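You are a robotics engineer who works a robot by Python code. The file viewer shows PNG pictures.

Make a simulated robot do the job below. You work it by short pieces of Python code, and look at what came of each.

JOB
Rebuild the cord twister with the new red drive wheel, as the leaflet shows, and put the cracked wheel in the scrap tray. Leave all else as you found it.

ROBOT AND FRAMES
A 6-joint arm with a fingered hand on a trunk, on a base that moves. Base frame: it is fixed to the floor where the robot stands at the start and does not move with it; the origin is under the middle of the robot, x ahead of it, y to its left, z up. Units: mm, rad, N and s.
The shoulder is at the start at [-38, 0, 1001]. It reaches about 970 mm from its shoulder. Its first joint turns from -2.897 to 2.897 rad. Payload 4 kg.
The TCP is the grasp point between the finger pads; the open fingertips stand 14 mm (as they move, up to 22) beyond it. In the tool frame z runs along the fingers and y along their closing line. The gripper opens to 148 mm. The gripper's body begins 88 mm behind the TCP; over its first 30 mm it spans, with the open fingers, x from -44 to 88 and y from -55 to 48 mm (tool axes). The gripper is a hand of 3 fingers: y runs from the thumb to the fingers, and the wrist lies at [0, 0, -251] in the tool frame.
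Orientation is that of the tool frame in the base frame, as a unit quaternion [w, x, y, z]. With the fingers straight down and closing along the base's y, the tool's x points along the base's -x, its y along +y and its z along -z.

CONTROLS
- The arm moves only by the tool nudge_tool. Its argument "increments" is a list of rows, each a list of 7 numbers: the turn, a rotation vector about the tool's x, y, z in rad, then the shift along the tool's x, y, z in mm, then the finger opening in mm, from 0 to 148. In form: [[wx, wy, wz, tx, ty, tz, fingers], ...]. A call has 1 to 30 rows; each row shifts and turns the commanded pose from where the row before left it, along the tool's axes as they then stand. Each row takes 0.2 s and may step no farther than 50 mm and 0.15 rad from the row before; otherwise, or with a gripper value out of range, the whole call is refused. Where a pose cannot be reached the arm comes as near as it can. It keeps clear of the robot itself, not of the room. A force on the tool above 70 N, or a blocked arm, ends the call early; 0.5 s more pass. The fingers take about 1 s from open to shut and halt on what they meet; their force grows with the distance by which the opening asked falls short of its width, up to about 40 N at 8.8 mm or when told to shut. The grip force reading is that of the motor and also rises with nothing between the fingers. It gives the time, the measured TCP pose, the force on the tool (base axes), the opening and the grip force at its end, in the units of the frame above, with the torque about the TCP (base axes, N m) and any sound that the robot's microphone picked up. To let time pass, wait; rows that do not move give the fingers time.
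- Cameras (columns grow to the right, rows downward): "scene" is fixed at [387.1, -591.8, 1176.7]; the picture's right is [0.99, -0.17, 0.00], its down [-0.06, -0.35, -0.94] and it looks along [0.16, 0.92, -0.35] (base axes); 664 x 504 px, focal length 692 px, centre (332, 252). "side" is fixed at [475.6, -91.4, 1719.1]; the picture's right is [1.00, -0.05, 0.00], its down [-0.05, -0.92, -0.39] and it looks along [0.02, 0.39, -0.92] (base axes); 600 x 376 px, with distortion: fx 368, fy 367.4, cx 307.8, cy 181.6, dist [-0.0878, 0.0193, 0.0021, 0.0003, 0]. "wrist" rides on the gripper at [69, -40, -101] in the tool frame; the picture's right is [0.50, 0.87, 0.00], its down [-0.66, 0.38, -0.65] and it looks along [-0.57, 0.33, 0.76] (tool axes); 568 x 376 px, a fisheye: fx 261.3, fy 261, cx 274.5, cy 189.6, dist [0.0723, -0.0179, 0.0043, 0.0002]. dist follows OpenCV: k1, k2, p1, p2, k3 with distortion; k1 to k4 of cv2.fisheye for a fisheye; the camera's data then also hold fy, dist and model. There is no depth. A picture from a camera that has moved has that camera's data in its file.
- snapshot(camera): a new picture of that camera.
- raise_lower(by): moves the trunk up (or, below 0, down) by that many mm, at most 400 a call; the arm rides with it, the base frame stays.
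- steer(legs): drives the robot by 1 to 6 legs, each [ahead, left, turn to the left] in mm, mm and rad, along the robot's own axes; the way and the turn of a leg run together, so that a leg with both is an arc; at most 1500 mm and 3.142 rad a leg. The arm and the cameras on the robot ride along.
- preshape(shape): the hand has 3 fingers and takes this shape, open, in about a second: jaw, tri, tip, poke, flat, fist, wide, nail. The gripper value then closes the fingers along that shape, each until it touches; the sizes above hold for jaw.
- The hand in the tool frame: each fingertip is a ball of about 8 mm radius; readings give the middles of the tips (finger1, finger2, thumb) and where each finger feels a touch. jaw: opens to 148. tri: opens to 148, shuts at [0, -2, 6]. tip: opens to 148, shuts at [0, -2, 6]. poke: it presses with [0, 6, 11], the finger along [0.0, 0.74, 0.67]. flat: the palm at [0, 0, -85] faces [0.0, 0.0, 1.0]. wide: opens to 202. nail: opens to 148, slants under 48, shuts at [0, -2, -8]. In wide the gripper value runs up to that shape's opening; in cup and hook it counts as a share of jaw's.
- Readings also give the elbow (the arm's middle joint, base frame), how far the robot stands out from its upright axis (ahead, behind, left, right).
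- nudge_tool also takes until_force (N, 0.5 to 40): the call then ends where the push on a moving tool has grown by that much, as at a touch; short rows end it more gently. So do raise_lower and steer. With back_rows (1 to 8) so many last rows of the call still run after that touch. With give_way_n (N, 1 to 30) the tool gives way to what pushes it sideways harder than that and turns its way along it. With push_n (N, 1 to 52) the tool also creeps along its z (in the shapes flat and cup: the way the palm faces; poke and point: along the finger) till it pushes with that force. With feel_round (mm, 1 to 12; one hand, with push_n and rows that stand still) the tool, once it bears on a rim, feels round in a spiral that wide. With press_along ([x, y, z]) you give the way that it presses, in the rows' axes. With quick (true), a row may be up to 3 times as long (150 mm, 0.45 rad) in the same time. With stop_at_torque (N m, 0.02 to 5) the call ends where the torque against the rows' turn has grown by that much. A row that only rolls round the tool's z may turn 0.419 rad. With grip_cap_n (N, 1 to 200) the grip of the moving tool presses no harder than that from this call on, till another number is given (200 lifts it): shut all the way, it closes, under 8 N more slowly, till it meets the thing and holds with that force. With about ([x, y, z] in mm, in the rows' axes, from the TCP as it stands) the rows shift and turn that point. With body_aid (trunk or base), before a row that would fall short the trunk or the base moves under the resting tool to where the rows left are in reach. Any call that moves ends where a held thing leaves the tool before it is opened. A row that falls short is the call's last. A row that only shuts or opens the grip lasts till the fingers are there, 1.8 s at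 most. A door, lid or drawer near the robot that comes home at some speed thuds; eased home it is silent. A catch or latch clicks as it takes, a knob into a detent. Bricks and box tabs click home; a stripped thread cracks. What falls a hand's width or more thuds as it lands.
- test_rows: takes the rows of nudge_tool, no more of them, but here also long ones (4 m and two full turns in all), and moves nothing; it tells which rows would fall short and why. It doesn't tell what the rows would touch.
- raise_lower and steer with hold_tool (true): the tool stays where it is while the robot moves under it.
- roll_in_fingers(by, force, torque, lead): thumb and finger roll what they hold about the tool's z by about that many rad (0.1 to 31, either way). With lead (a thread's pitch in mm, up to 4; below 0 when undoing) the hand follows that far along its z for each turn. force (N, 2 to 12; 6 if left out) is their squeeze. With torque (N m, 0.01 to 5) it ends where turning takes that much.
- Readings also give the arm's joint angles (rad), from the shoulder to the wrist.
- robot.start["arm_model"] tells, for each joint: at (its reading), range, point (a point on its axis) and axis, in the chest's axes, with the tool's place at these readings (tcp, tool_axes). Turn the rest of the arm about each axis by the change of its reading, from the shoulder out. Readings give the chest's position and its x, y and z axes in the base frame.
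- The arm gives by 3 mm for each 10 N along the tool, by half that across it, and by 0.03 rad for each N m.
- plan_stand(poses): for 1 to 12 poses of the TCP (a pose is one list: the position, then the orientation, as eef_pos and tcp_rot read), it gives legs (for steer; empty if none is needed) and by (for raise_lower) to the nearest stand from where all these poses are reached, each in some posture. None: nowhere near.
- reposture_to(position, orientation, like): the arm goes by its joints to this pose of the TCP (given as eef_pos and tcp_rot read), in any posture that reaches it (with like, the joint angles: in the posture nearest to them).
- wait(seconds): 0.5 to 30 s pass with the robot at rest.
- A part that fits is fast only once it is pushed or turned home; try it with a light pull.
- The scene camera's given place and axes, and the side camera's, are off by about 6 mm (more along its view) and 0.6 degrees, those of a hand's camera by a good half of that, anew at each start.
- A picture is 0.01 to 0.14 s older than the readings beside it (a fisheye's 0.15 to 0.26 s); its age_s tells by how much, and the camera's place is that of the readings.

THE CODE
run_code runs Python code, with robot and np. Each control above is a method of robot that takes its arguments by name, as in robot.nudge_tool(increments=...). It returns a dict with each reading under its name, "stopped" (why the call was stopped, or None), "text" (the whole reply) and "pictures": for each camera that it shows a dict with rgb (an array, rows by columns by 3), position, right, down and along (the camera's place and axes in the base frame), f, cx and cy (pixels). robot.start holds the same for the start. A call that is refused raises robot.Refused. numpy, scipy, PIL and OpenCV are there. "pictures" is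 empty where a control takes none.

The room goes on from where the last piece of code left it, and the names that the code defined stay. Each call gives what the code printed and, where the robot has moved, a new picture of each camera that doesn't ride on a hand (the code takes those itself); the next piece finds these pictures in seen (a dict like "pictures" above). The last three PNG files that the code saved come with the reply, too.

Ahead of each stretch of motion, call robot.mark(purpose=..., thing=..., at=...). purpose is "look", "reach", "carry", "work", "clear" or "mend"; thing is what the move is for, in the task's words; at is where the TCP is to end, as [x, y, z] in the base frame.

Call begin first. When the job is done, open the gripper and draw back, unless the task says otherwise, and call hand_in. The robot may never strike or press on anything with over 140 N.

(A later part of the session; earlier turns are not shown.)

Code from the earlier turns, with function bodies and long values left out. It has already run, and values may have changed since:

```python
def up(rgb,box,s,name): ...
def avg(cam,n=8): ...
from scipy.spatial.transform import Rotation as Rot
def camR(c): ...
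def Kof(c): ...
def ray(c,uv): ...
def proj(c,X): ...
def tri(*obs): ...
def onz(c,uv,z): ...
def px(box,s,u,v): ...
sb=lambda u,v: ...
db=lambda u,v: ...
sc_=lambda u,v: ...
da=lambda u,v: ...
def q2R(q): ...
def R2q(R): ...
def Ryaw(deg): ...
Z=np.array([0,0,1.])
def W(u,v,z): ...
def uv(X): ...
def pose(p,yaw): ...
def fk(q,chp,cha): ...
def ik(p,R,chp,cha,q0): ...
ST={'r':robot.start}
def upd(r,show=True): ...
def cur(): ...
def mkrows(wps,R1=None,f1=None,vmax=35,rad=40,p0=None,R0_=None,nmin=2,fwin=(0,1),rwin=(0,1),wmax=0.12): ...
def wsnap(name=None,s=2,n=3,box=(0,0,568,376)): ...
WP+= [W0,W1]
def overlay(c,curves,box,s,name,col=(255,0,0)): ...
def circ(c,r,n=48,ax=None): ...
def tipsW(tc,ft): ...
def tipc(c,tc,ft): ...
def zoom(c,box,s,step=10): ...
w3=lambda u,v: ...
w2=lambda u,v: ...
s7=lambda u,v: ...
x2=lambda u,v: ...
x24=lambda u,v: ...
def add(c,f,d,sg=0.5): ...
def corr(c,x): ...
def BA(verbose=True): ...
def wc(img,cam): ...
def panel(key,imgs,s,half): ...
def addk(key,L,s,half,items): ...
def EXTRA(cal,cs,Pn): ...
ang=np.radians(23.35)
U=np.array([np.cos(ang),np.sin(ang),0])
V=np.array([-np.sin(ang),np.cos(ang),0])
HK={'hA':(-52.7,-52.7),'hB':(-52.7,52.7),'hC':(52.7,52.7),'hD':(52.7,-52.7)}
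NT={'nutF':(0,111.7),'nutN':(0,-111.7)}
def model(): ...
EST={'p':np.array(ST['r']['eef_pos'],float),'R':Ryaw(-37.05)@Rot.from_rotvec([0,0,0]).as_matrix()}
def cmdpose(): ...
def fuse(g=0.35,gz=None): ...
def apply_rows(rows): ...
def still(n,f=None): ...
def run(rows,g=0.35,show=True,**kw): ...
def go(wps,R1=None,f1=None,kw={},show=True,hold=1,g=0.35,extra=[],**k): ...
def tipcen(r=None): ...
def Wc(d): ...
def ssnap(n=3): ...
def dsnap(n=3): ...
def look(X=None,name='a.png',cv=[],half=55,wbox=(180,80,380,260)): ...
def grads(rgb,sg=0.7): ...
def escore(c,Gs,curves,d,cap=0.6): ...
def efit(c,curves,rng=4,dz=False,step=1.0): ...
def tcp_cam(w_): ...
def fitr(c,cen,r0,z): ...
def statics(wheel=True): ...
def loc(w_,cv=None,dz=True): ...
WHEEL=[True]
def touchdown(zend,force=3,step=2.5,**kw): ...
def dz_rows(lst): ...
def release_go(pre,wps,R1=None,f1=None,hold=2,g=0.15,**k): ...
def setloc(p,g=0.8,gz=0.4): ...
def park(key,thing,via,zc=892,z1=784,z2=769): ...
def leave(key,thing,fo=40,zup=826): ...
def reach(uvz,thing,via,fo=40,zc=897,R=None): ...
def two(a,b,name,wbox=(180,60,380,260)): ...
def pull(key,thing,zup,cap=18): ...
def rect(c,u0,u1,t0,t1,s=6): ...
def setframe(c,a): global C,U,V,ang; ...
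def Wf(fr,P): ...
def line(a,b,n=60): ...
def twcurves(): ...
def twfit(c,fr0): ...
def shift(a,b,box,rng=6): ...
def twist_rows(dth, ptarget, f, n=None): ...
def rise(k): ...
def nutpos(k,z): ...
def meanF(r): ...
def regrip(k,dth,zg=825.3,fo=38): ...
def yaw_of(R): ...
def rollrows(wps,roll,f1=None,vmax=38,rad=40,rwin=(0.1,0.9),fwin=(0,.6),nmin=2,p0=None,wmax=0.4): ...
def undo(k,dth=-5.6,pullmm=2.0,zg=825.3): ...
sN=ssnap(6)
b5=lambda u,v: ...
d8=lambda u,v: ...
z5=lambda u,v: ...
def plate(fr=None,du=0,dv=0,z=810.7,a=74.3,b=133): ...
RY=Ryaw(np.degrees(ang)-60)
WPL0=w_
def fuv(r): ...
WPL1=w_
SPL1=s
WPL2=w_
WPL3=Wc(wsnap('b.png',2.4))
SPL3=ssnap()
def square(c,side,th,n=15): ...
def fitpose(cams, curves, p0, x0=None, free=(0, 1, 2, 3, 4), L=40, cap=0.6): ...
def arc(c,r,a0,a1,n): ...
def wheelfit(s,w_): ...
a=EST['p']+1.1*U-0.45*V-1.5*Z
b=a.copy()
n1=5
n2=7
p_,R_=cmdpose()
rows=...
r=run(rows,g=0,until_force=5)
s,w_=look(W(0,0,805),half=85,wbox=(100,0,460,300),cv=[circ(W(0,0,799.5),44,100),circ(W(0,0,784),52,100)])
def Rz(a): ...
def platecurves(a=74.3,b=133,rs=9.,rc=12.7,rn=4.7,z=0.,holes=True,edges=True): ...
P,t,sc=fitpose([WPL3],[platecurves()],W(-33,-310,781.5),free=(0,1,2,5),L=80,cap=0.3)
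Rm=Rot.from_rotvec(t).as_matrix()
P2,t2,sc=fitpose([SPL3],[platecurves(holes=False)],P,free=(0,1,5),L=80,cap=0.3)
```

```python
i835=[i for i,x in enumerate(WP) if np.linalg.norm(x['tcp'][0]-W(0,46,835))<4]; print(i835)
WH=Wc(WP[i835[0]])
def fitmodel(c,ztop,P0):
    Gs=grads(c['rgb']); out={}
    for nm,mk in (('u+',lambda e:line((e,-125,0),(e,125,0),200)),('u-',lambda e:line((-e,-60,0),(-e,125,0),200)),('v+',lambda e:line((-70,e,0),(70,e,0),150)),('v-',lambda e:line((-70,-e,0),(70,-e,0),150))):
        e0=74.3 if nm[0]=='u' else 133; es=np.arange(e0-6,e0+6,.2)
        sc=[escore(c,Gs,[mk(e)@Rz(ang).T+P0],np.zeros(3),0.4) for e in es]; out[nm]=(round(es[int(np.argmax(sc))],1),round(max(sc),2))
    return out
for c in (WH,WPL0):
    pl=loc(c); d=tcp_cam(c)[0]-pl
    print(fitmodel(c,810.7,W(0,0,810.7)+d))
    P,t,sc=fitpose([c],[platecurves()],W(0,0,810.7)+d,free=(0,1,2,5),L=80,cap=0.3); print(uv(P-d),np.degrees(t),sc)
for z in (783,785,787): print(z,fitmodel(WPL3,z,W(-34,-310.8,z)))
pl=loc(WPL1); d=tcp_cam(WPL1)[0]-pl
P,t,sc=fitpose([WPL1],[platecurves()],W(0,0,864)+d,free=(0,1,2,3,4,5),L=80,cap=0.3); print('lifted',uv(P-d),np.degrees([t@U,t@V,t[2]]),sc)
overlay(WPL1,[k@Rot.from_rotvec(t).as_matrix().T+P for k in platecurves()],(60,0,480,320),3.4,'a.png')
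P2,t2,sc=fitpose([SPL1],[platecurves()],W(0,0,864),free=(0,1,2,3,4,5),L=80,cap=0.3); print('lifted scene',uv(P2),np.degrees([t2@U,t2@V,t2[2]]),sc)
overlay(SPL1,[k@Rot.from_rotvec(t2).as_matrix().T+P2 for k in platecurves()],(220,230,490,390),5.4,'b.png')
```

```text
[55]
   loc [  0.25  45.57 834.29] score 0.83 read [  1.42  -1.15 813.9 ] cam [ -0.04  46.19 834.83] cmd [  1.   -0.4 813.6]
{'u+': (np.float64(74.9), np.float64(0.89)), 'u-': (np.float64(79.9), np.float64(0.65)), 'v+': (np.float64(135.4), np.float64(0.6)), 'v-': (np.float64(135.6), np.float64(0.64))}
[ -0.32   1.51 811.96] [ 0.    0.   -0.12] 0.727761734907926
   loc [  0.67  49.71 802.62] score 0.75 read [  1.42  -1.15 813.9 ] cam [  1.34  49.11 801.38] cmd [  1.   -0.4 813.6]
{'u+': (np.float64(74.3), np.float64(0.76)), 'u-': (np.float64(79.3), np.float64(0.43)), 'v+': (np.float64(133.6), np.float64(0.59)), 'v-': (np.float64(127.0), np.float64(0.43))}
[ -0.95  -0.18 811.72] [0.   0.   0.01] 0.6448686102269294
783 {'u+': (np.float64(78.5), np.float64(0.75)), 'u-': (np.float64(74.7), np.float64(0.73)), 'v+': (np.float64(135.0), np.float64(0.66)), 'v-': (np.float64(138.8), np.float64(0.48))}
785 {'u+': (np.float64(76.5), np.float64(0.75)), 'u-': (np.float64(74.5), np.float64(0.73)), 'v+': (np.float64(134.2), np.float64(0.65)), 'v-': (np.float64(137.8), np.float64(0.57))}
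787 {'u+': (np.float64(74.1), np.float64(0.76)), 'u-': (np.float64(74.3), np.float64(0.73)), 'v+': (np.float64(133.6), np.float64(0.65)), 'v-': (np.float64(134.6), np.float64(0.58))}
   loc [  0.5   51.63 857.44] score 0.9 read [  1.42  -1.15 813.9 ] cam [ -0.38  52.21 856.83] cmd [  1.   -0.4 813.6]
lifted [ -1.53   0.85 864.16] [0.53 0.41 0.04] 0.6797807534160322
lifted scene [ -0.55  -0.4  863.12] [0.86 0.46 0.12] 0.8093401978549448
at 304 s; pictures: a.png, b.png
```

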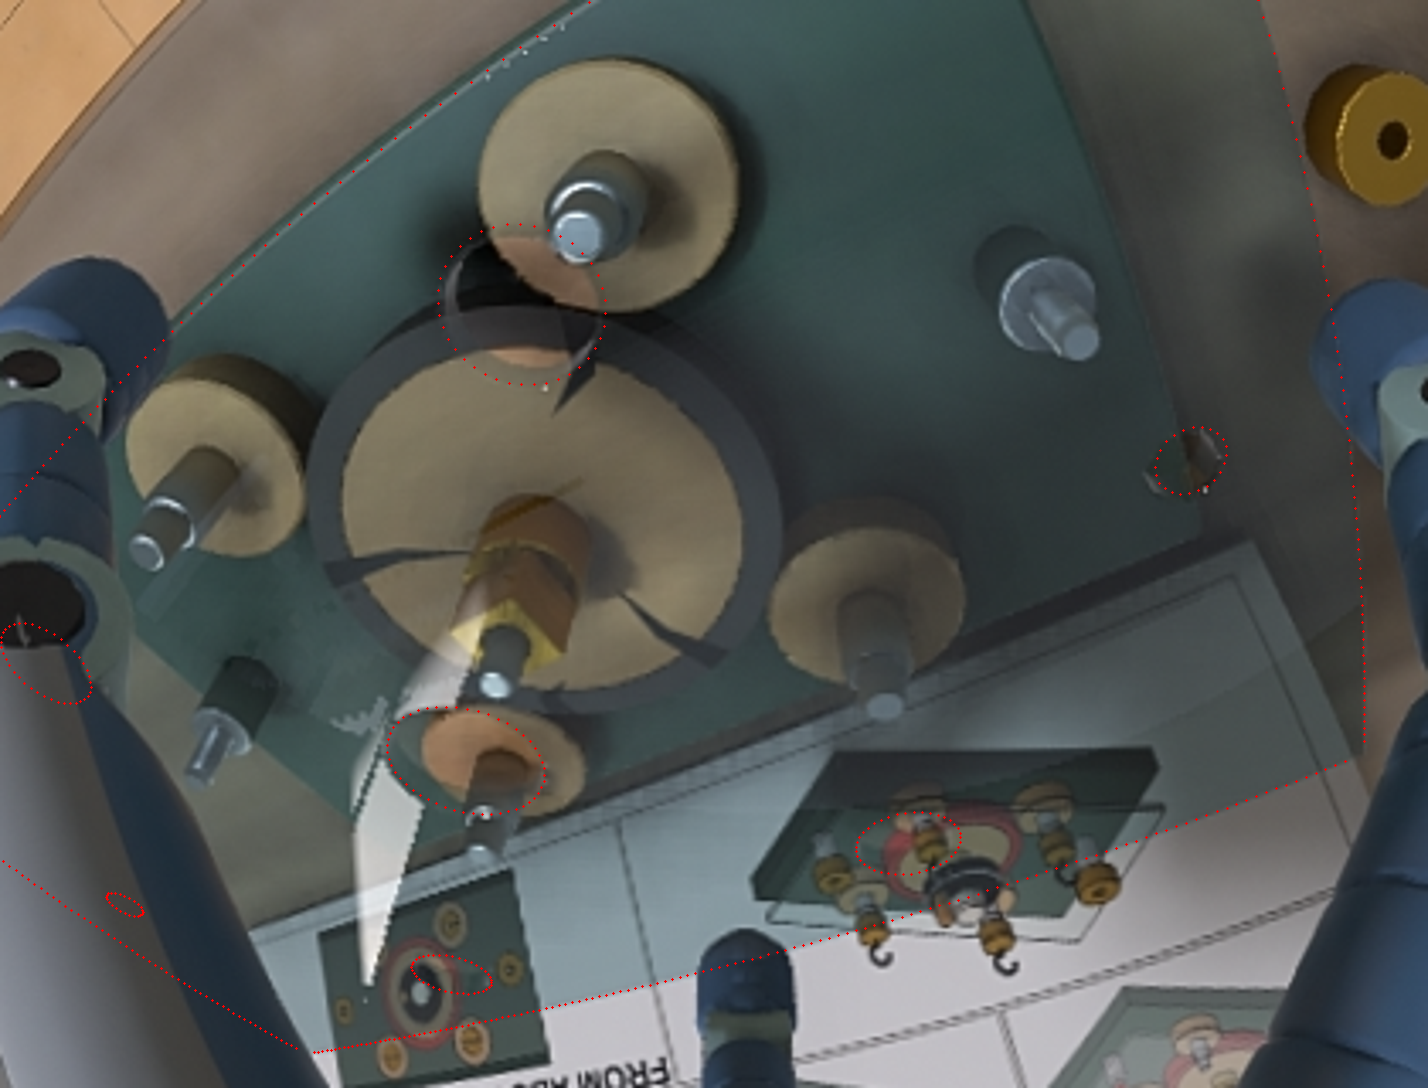

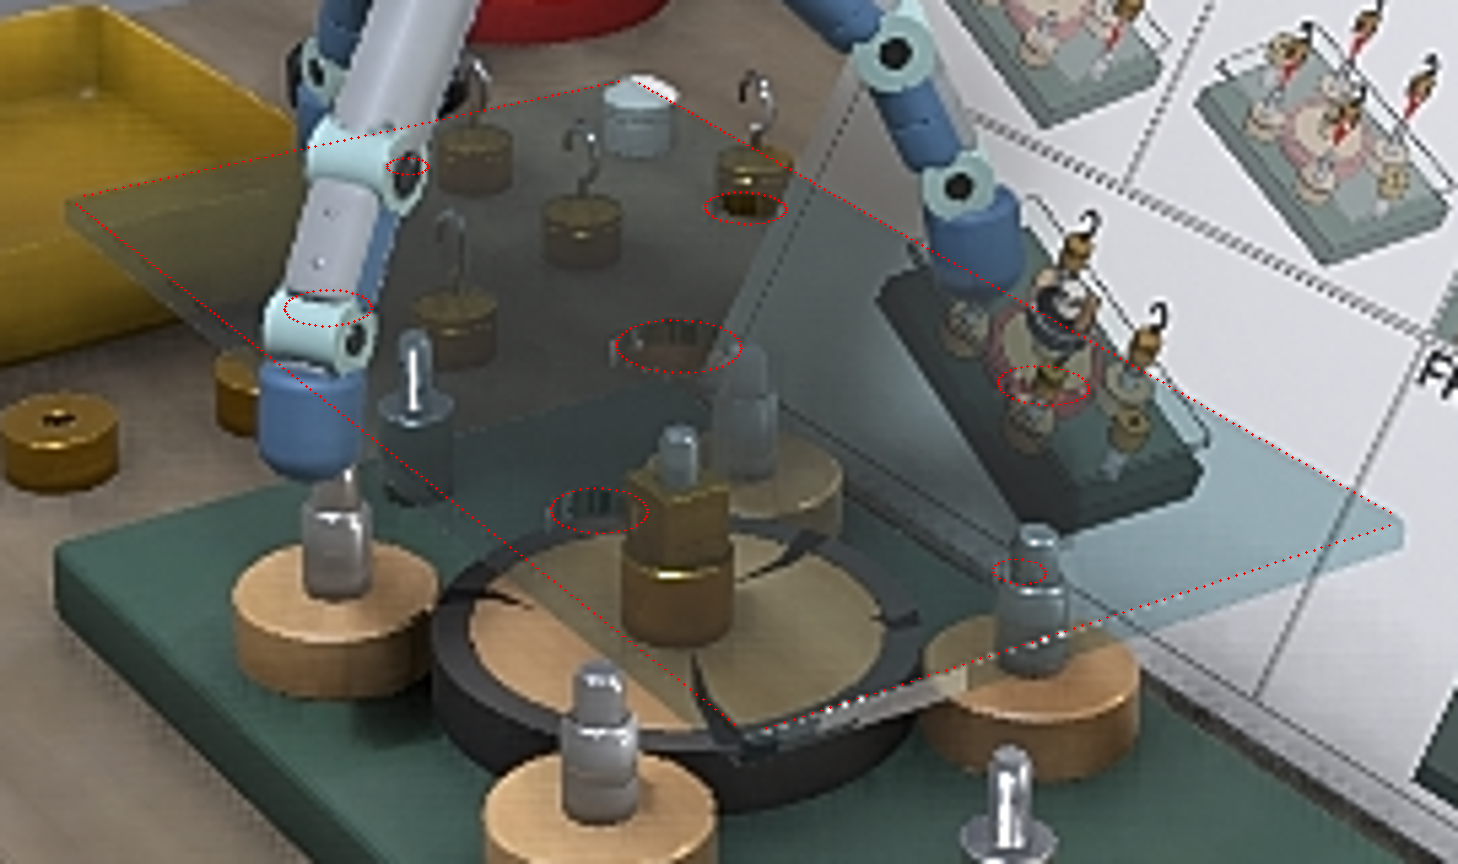

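```python
PM=dict(a=75,b=134.5,rs=9.2,rc=13.2,rn=5.0)
robot.mark(purpose='clear',thing='red drive wheel',at=W(0,0,862).tolist())
release_go([(0.4,25),(0.7,36),(1,40)],[W(0.6,-0.3,862)],RY,42,hold=0,vmax=20,g=0)
WRED=Wc(wsnap()); SRED=ssnap()
PG=(-34,-260.3); RPG=Ryaw(np.degrees(ang)-60+0.3)
robot.mark(purpose='reach',thing='clear plate',at=W(*PG,774).tolist())
go([W(0,-15,880),W(*PG,870),W(*PG,779)],RPG,191,vmax=34,rad=[15,45],g=0,hold=2,fwin=(.15,.7))
w_=Wc(wsnap()); c0=tcp_cam(w_)[0]
P,t,sc=fitpose([w_],[platecurves(**PM)],W(-34,-310.8,785),free=(0,1,2,5),L=80,cap=0.3); print('plate rel TCP',(P-c0)@np.array([U,V,Z]).T,np.degrees(t),sc,'cam',uv(c0))
overlay(w_,[k@Rot.from_rotvec(t).as_matrix().T+P for k in platecurves(**PM)],(0,0,568,376),2.4,'a.png')
overlay(SRED,[circ(W(0,0,799.5),44,100)],(250,260,450,420),6,'b.png')
```

```text
t 306.0 pos [517.7, 69.2, 860.5] uv [  0.71  -0.52 860.5 ] rv [  0.23  -0.12 -37.09] F [-0.2, 0.2, 0.0] T [0.0, 0.02, 0.02] open 42.0 gf 0.1 stop None
    fingertips: [[24.3, 13.7, 6.5], [-24.7, 14.6, 5.4], [0.1, -29.3, 5.6]] | joints allow a turn about the tool's z of: [3.84, -2.094]
    read-cmd [ 0.19 -0.16 -1.5 ] rows 7
t 308.9 pos [584.5, -183.4, 779.1] uv [ -35.24 -259.32  779.1 ] rv [  0.12  -0.12 -37.09] F [0.1, -1.1, -0.3] T [0.03, 0.03, -0.01] open 189.1 gf 0.0 stop None
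    mean force: [-0.19, 0.21, -0.06] | fingertips: [[88.9, 52.6, -8.2], [-88.2, 50.8, -6.6], [-0.2, -104.1, -9.0]] | joints allow a turn about the tool's z of: [4.538, -1.396]
    read-cmd [-1.52  0.43  0.1 ] rows 14
plate rel TCP [  0.   -51.57   4.27] [ 0.    0.   -0.04] 0.6788127731667022 cam [ -33.92 -261.22  778.16]
at 309 s; pictures: scene, side, a.png, b.png
```

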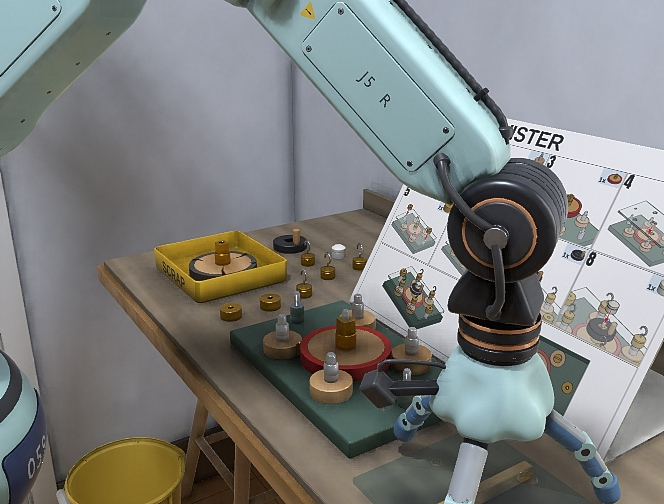

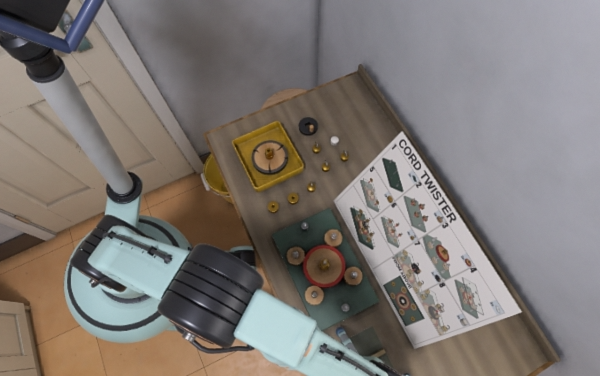

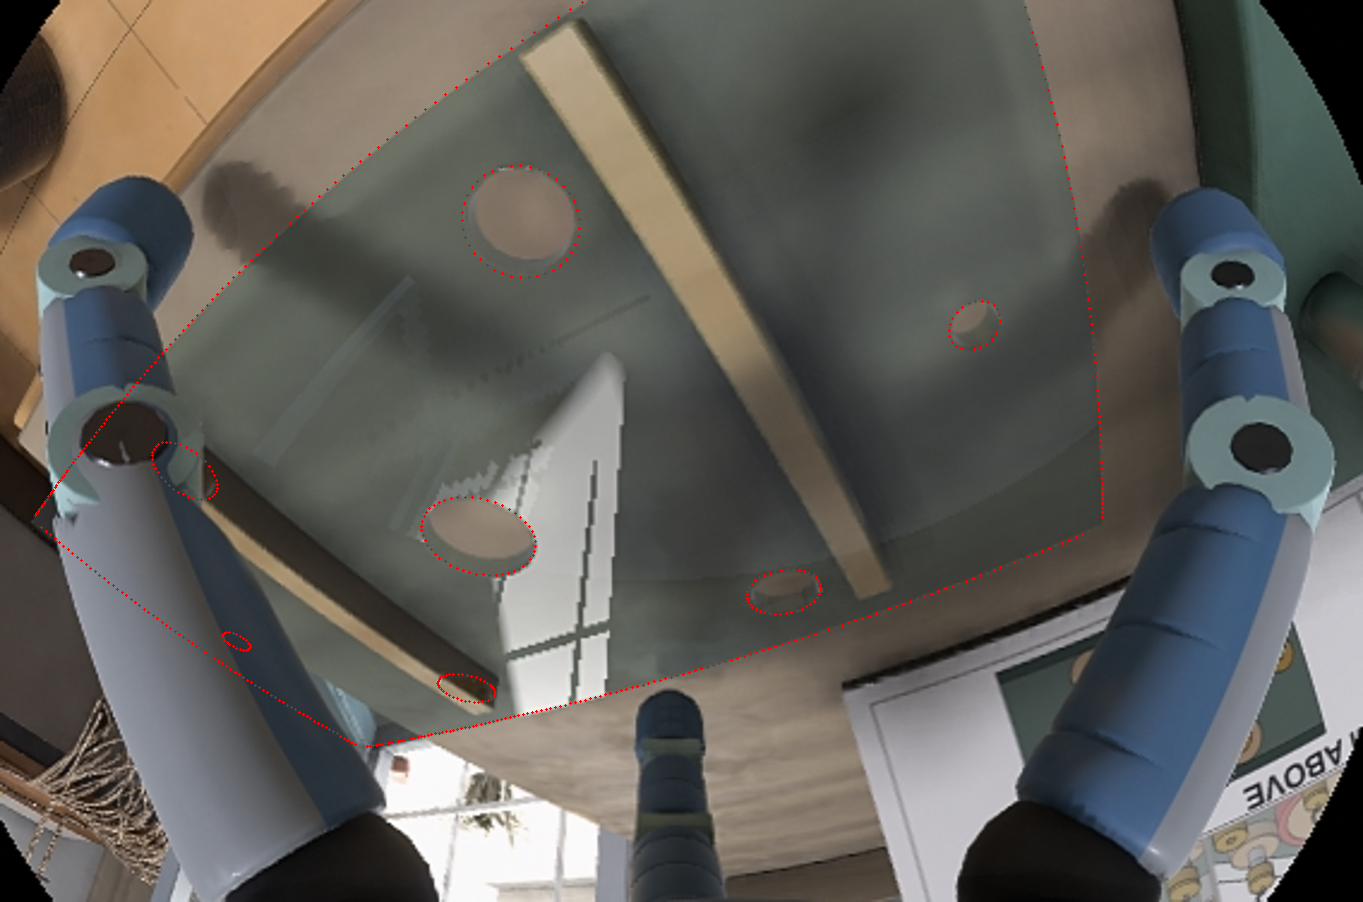

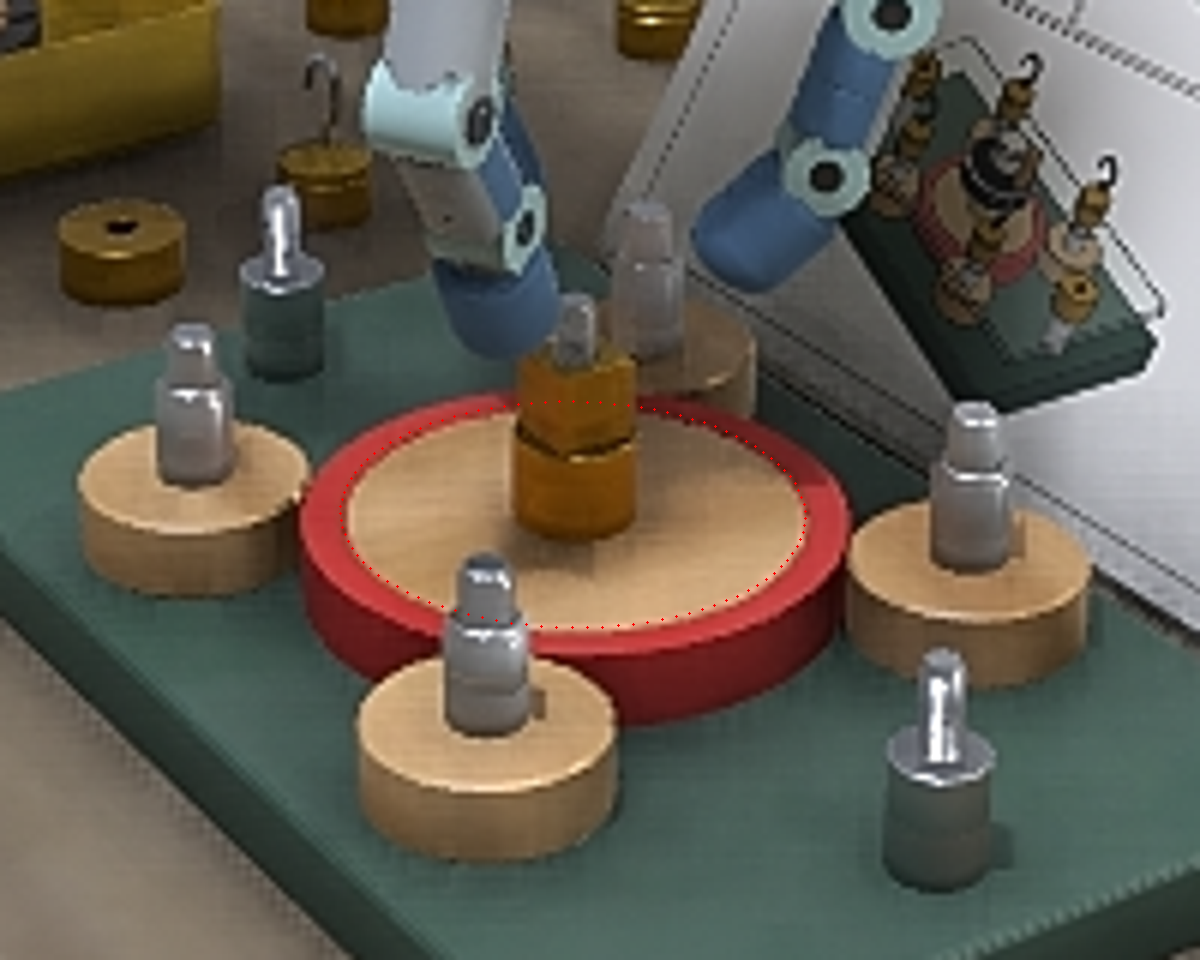

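```python
go([EST['p']-1.2*V-5*Z],RY,186,vmax=3,g=0,hold=0,extra=still(1,180)+still(1,174)+still(5,150),kw=dict(grip_cap_n=26)); print(fuv(ST['r']),tipcen())
def platerel(w_,g0):
    c0=tcp_cam(w_)[0]; P,t,sc=fitpose([w_],[platecurves(**PM)],c0+g0[0]*U+g0[1]*V+g0[2]*Z,free=(0,1,2,3,4,5),L=80,cap=0.3)
    print('plate rel TCP',(P-c0)@np.array([U,V,Z]).T,'rot uvz',np.degrees([t@U,t@V,t[2]]),round(sc,2)); return P-c0,t,[k@Rot.from_rotvec(t).as_matrix().T+P for k in platecurves(**PM)]
w_=Wc(wsnap()); rel,t,cv=platerel(w_,(0,-51,8)); overlay(w_,cv,(0,0,568,376),2.4,'a.png')
print('ref on posts'); platerel(WPL0,(0,-50,8)); print('ref lifted'); platerel(WPL1,(-1,-51,6)); print('ref at set down'); platerel(WPL2,(0,-52,5));
```

```text
t 311.3 pos [586.6, -183.8, 775.1] uv [ -33.45 -260.5   775.1 ] rv [  0.12  -0.12 -36.98] F [0.2, 2.3, 3.9] T [0.02, -0.02, 0.09] open 160.1 gf 26.8 stop None
    mean force: [-0.29, 1.68, 3.05] | fingertips: [[74.1, 42.2, 1.5], [-77.5, 46.2, -1.9], [0.5, -94.0, -2.4]] | touch: [[68.9, 39.9, -4.9], [-74.8, 41.5, -7.0], [-2.0, -88.8, -6.5]] | joints allow a turn about the tool's z of: [4.363, -1.396]
    read-cmd [0.12 1.13 1.1 ] rows 9
[0.38 1.66 3.05] (array([-2.98, -4.14, 89.93]), array([ -35.53, -265.16,  776.03]))
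plate rel TCP [ -1.26 -54.43   8.  ] rot uvz [0.13 0.13 0.49] 0.68
ref on posts
plate rel TCP [ -0.66 -50.59   8.08] rot uvz [0.03 0.46 0.21] 0.66
ref lifted
plate rel TCP [ -0.82 -51.96   6.03] rot uvz [0.63 0.86 0.1 ] 0.69
ref at set down
plate rel TCP [ -1.03 -53.49   6.66] rot uvz [-0.51  0.63  0.19] 0.68
at 311 s; pictures: scene, side, a.png
```

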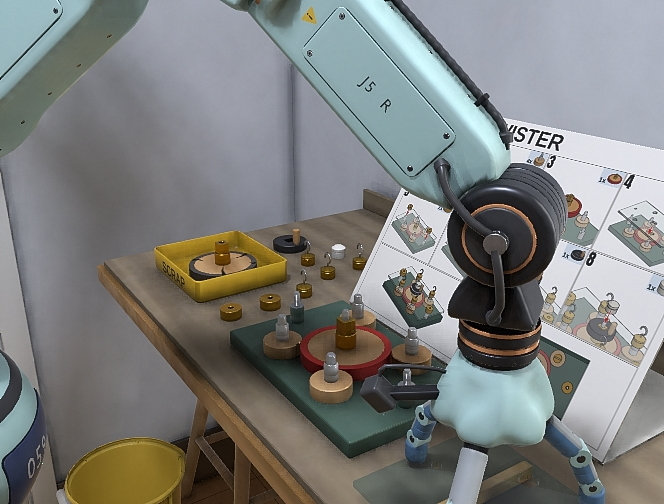

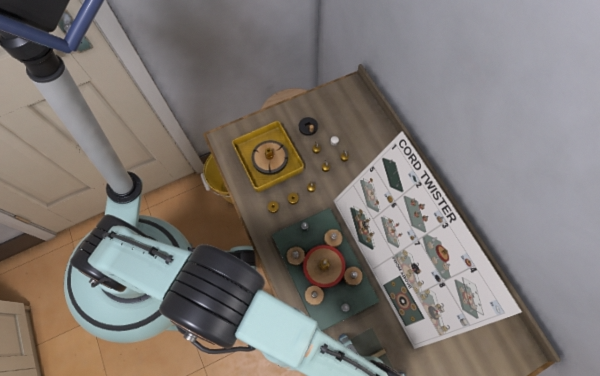

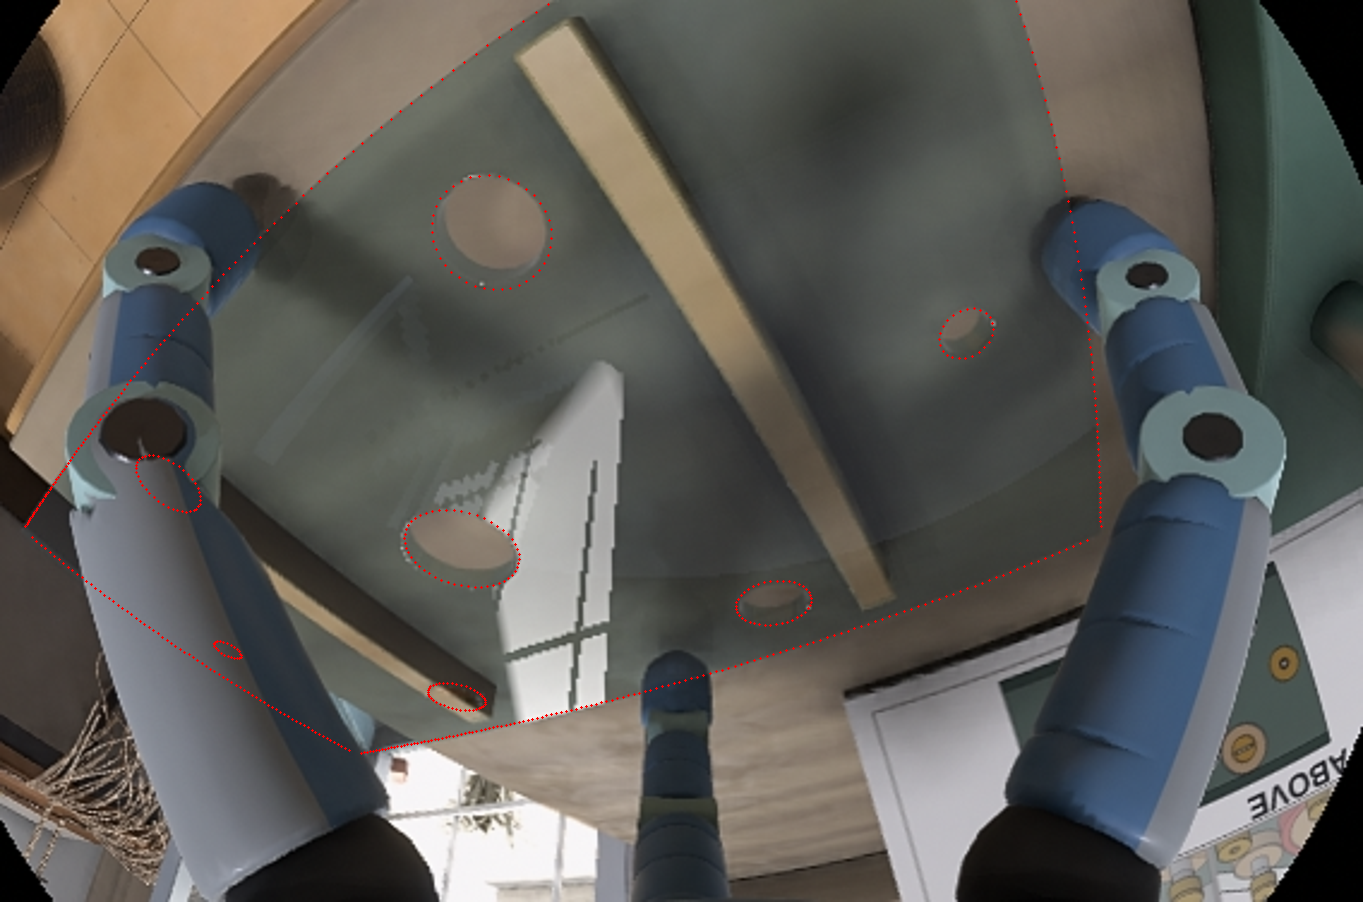

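```python
robot.mark(purpose='carry',thing='clear plate',at=W(0,54,803).tolist())
p_=uv(EST['p'])
r=go([W(p_[0],p_[1]+1,812)],None,150,vmax=9,g=0,hold=1); print(fuv(r),tipcen())
w_=Wc(wsnap()); rel,t,cv=platerel(w_,(-1,-55,6)); overlay(w_,cv,(0,0,568,376),2.4,'a.png')
```

```text
t 313.2 pos [584.5, -182.9, 809.2] uv [ -35.04 -258.86  809.2 ] rv [  0.12   0.23 -37.2 ] F [0.9, 0.4, -3.3] T [0.11, 0.09, 0.03] open 158.5 gf 26.2 stop None
    fingertips: [[72.6, 40.9, 1.5], [-79.6, 45.1, 0.1], [-0.2, -94.1, -3.2]] | touch: [[68.3, 38.9, -3.5], [-76.0, 39.4, -6.5], [-2.6, -89.5, -5.1]] | joints allow a turn about the tool's z of: [4.363, -1.396]
    read-cmd [-1.6   1.11 -2.8 ] rows 7
[ 0.98  0.02 -3.3 ] (array([-4.81, -4.48, 89.73]), array([ -36.51, -265.27,  809.71]))
plate rel TCP [ -2.74 -56.33   7.6 ] rot uvz [-0.26  0.07 -0.14] 0.65
at 313 s; pictures: scene, side, a.png
```

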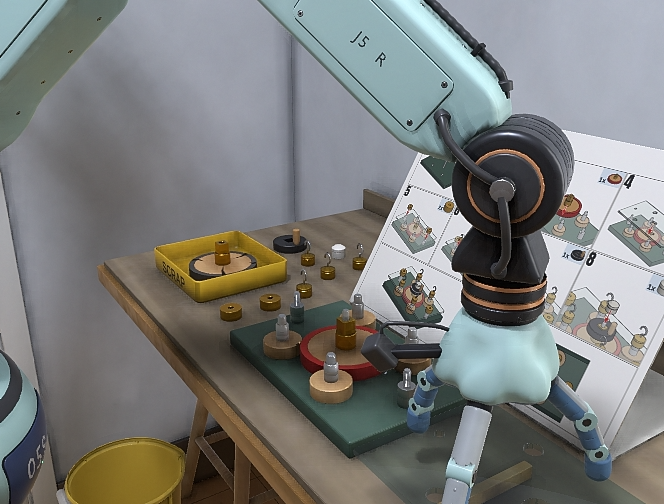

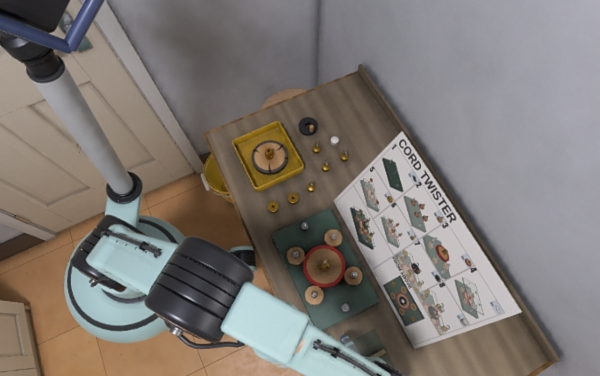

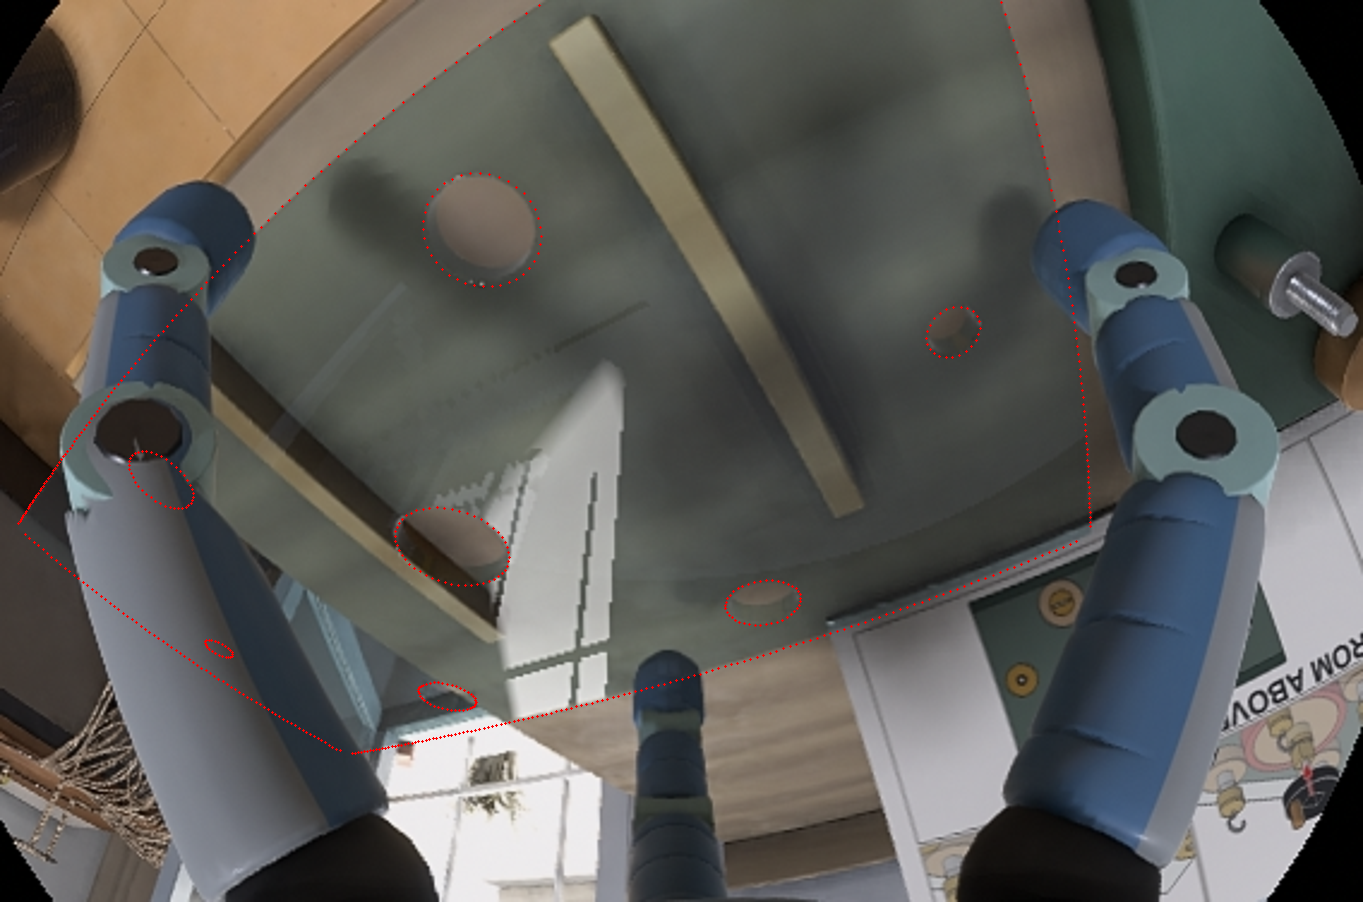

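```python
p_=uv(EST['p'])
r=go([W(p_[0],p_[1],868),W(2.5,56.3,868),W(2.5,56.3,834)],RY,150,vmax=30,rad=[35,18],g=0,hold=3); print(fuv(r),tipcen())
def platecheck(g0,name=None):
    w_=Wc(wsnap()); s=ssnap(); pl=loc(w_); rel,t,cv=platerel(w_,g0); Pp=pl+rel; Rm=Rot.from_rotvec(t).as_matrix()
    print('wrist plate',uv(Pp),'stud holes N',uv(Pp+Rm@(-111.7*V-5*Z)),'F',uv(Pp+Rm@(111.7*V-5*Z)))
    P2,t2,sc=fitpose([s],[platecurves(**PM)],Pp,free=(0,1,2,3,4,5),L=80,cap=0.3); print('scene plate',uv(P2),np.degrees([t2@U,t2@V,t2[2]]),round(sc,2))
    overlay(w_,cv,(40,0,500,340),3,'a.png'); overlay(s,[k@Rot.from_rotvec(t2).as_matrix().T+P2 for k in platecurves(**PM)],(220,250,490,420),5.4,'b.png')
    return w_,s,Pp,t,P2,t2
w_,s,Pp,t,P2,t2=platecheck((-2.7,-56.5,7))
P3,t3,sc=fitpose([sN],[platecurves(**PM)],W(0,0,810.7),free=(0,1,2,3,4,5),L=80,cap=0.3); print('scene ref on posts',uv(P3),np.degrees([t3@U,t3@V,t3[2]]),round(sc,2))
```

```text
t 317.3 pos [495.0, 122.3, 830.7] uv [  0.28  57.22 830.7 ] rv [  0.12   0.23 -37.2 ] F [-0.2, -0.7, -3.0] T [0.14, 0.07, 0.0] open 155.9 gf 25.8 stop None
    mean force: [0.12, -0.09, -3.07] | fingertips: [[73.5, 41.5, 0.9], [-78.1, 45.1, -0.5], [-0.8, -93.2, -2.4]] | touch: [[69.3, 38.7, -3.8], [-76.3, 41.2, -5.4], [-2.5, -89.9, -4.7]] | joints allow a turn about the tool's z of: [3.665, -2.269]
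    read-cmd [-2.41 -0.   -3.3 ] rows 18
[ 0.08 -0.13 -3.07] (array([-3.42, -3.91, 89.33]), array([ -1.39,  52.3 , 831.35]))
   loc [  1.38  58.33 830.38] score 0.76 read [  0.28  57.22 830.7 ] cam [  1.05  56.99 830.56] cmd [  2.5  56.3 834. ]
plate rel TCP [ -1.76 -55.68   6.55] rot uvz [0.85 0.36 0.21] 0.68
wrist plate [ -0.38   2.65 836.92] stud holes N [  -0.01 -108.96  830.26] F [ -0.81 114.41 833.59]
scene plate [ -0.15   2.42 835.66] [0.56 0.18 0.11] 0.83
scene ref on posts [  0.37   1.84 810.06] [ 0.06 -0.08  0.17] 0.87
at 317 s; pictures: scene, side, a.png, b.png
```

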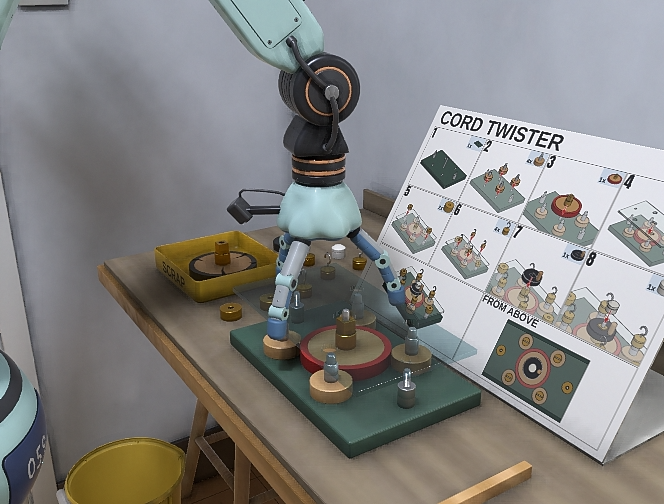

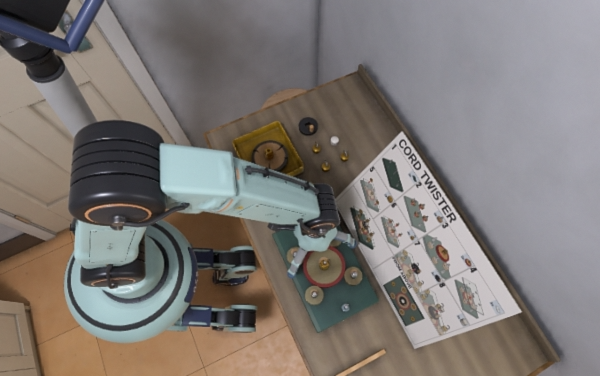

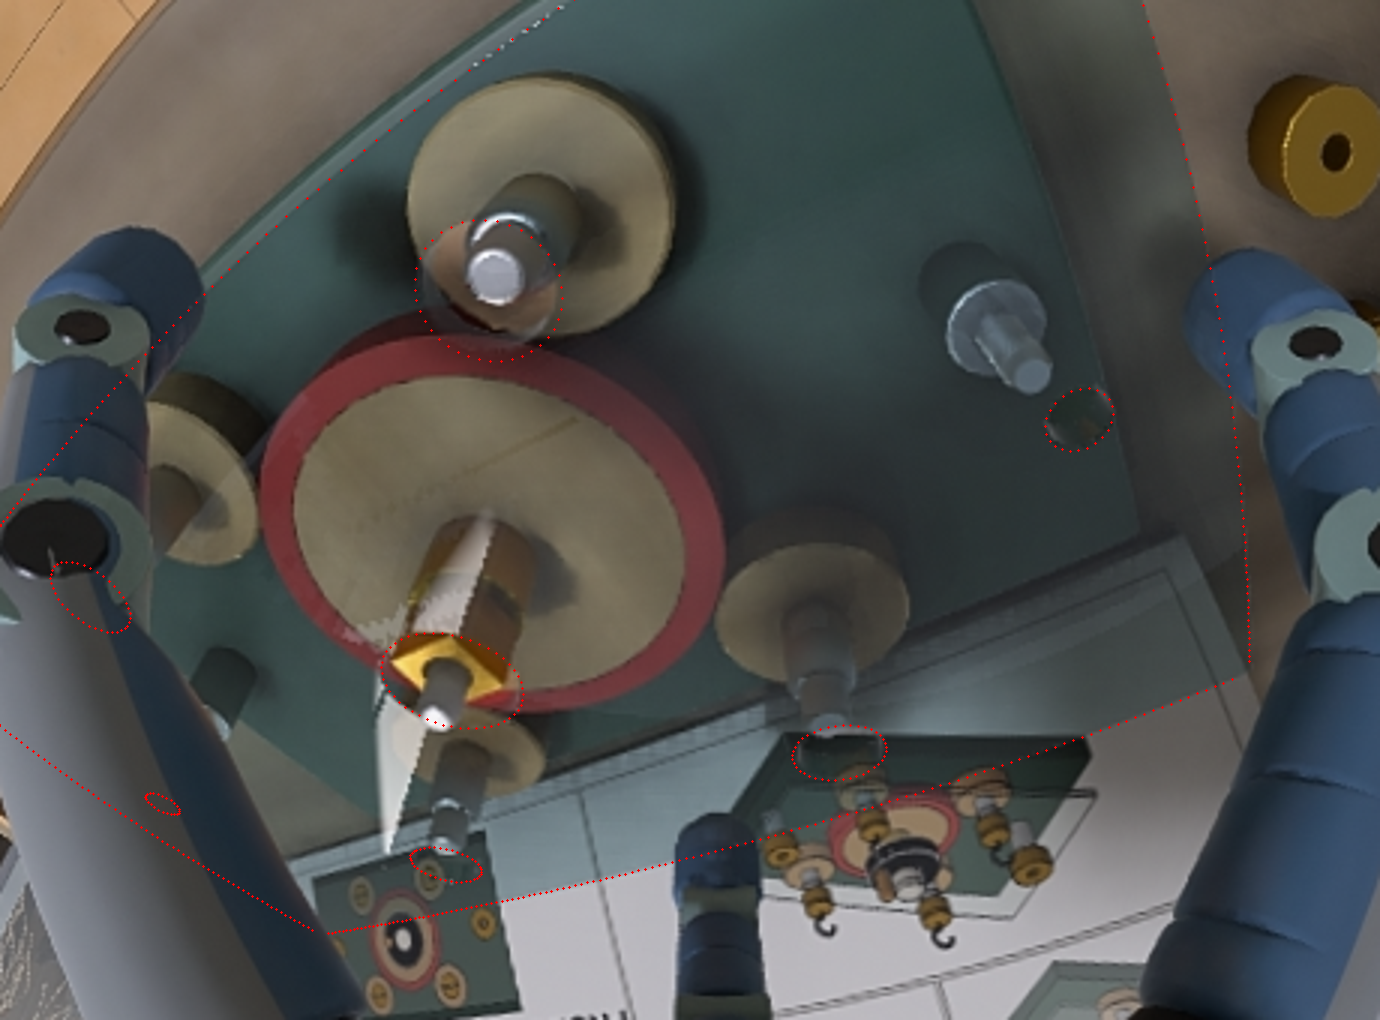

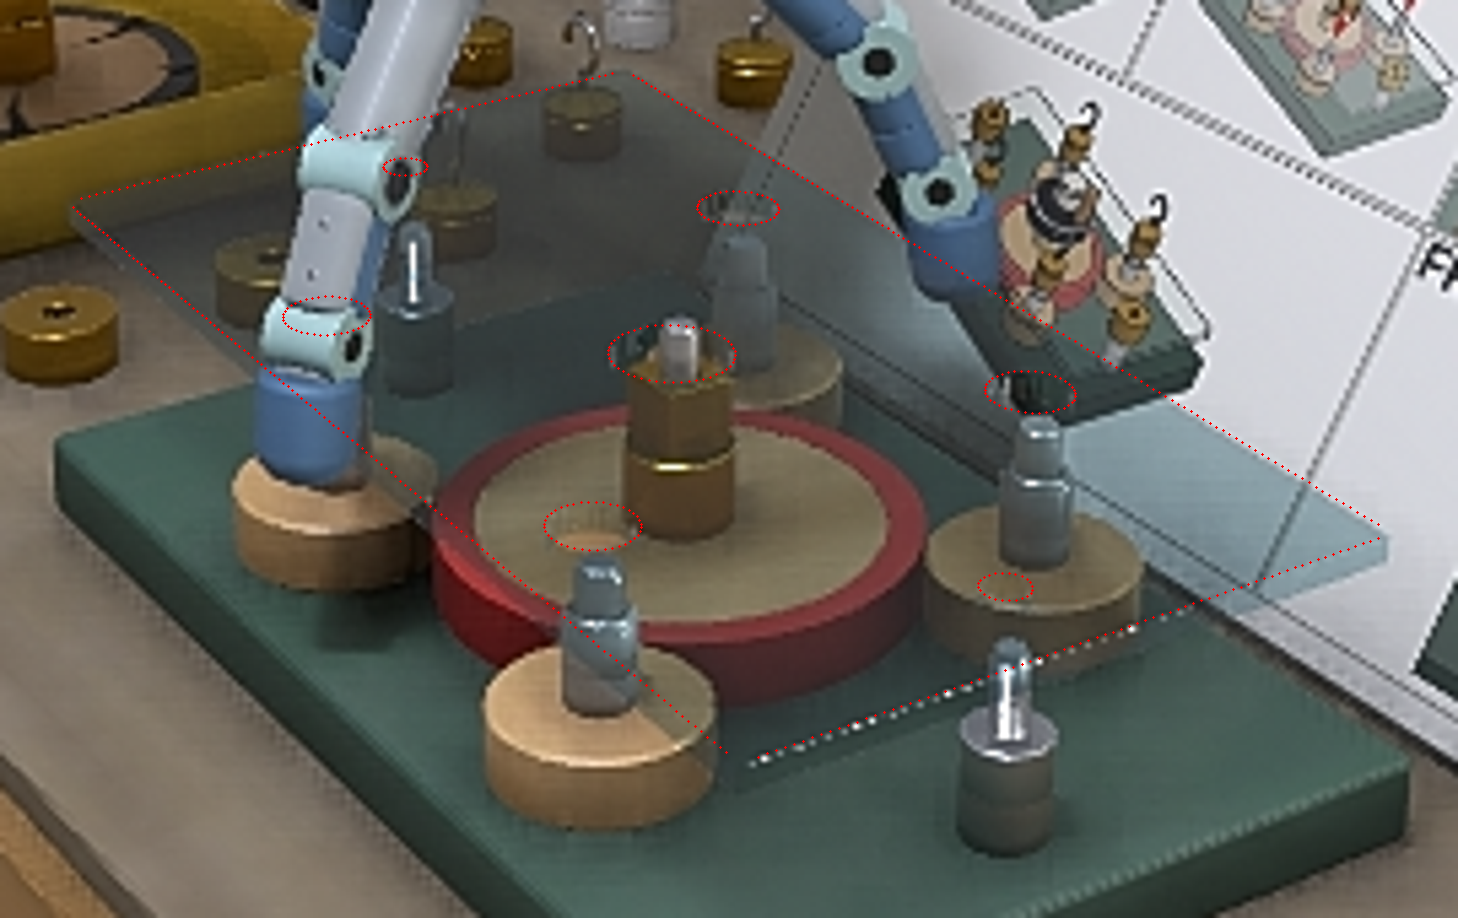

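```python
robot.mark(purpose='work',thing='clear plate',at=W(2,56,803).tolist())
a=EST['p']+0.3*U-1.9*V
Rn=Rot.from_rotvec(np.radians(-0.6)*U+np.radians(-0.15)*V).as_matrix()@EST['R']
r=go([a-0.5*Z,a-5.5*Z],Rn,150,vmax=2.5,rad=0.8,g=0,hold=2,rwin=(0,.5),kw=dict(until_force=4)); print(fuv(r))
w_,s,Pp,t,P2,t2=platecheck((-1.8,-55.7,6.5))
```

```text
t 319.0 pos [498.2, 119.5, 826.7] uv [  2.15  53.41 826.7 ] rv [ -0.35  -0.47 -37.2 ] F [1.2, 0.1, -2.1] T [0.12, 0.07, -0.02] open 155.9 gf 26.3 stop None
    mean force: [-0.06, -0.05, -2.98] | fingertips: [[73.5, 41.5, 0.9], [-78.1, 45.1, -0.5], [-0.8, -93.2, -2.4]] | touch: [[69.5, 38.9, -4.8], [-75.2, 41.3, -5.2], [-1.5, -90.4, -5.7]] | joints allow a turn about the tool's z of: [3.665, -2.269]
    read-cmd [-0.22 -1.17 -1.8 ] rows 6
[-0.07 -0.02 -2.98]
   loc [  2.72  53.36 826.09] score 0.74 read [  2.15  53.41 826.7 ] cam [  2.81  52.79 825.01] cmd [  2.8  54.4 828.5]
plate rel TCP [ -1.66 -55.47   7.13] rot uvz [ 0.2  -0.05  0.14] 0.68
wrist plate [  1.07  -2.11 833.21] stud holes N [   1.35 -113.79  827.83] F [  0.79 109.61 828.6 ]
scene plate [  0.58  -1.35 832.6 ] [-0.02  0.01  0.05] 0.85
at 319 s; pictures: scene, side, a.png, b.png
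```

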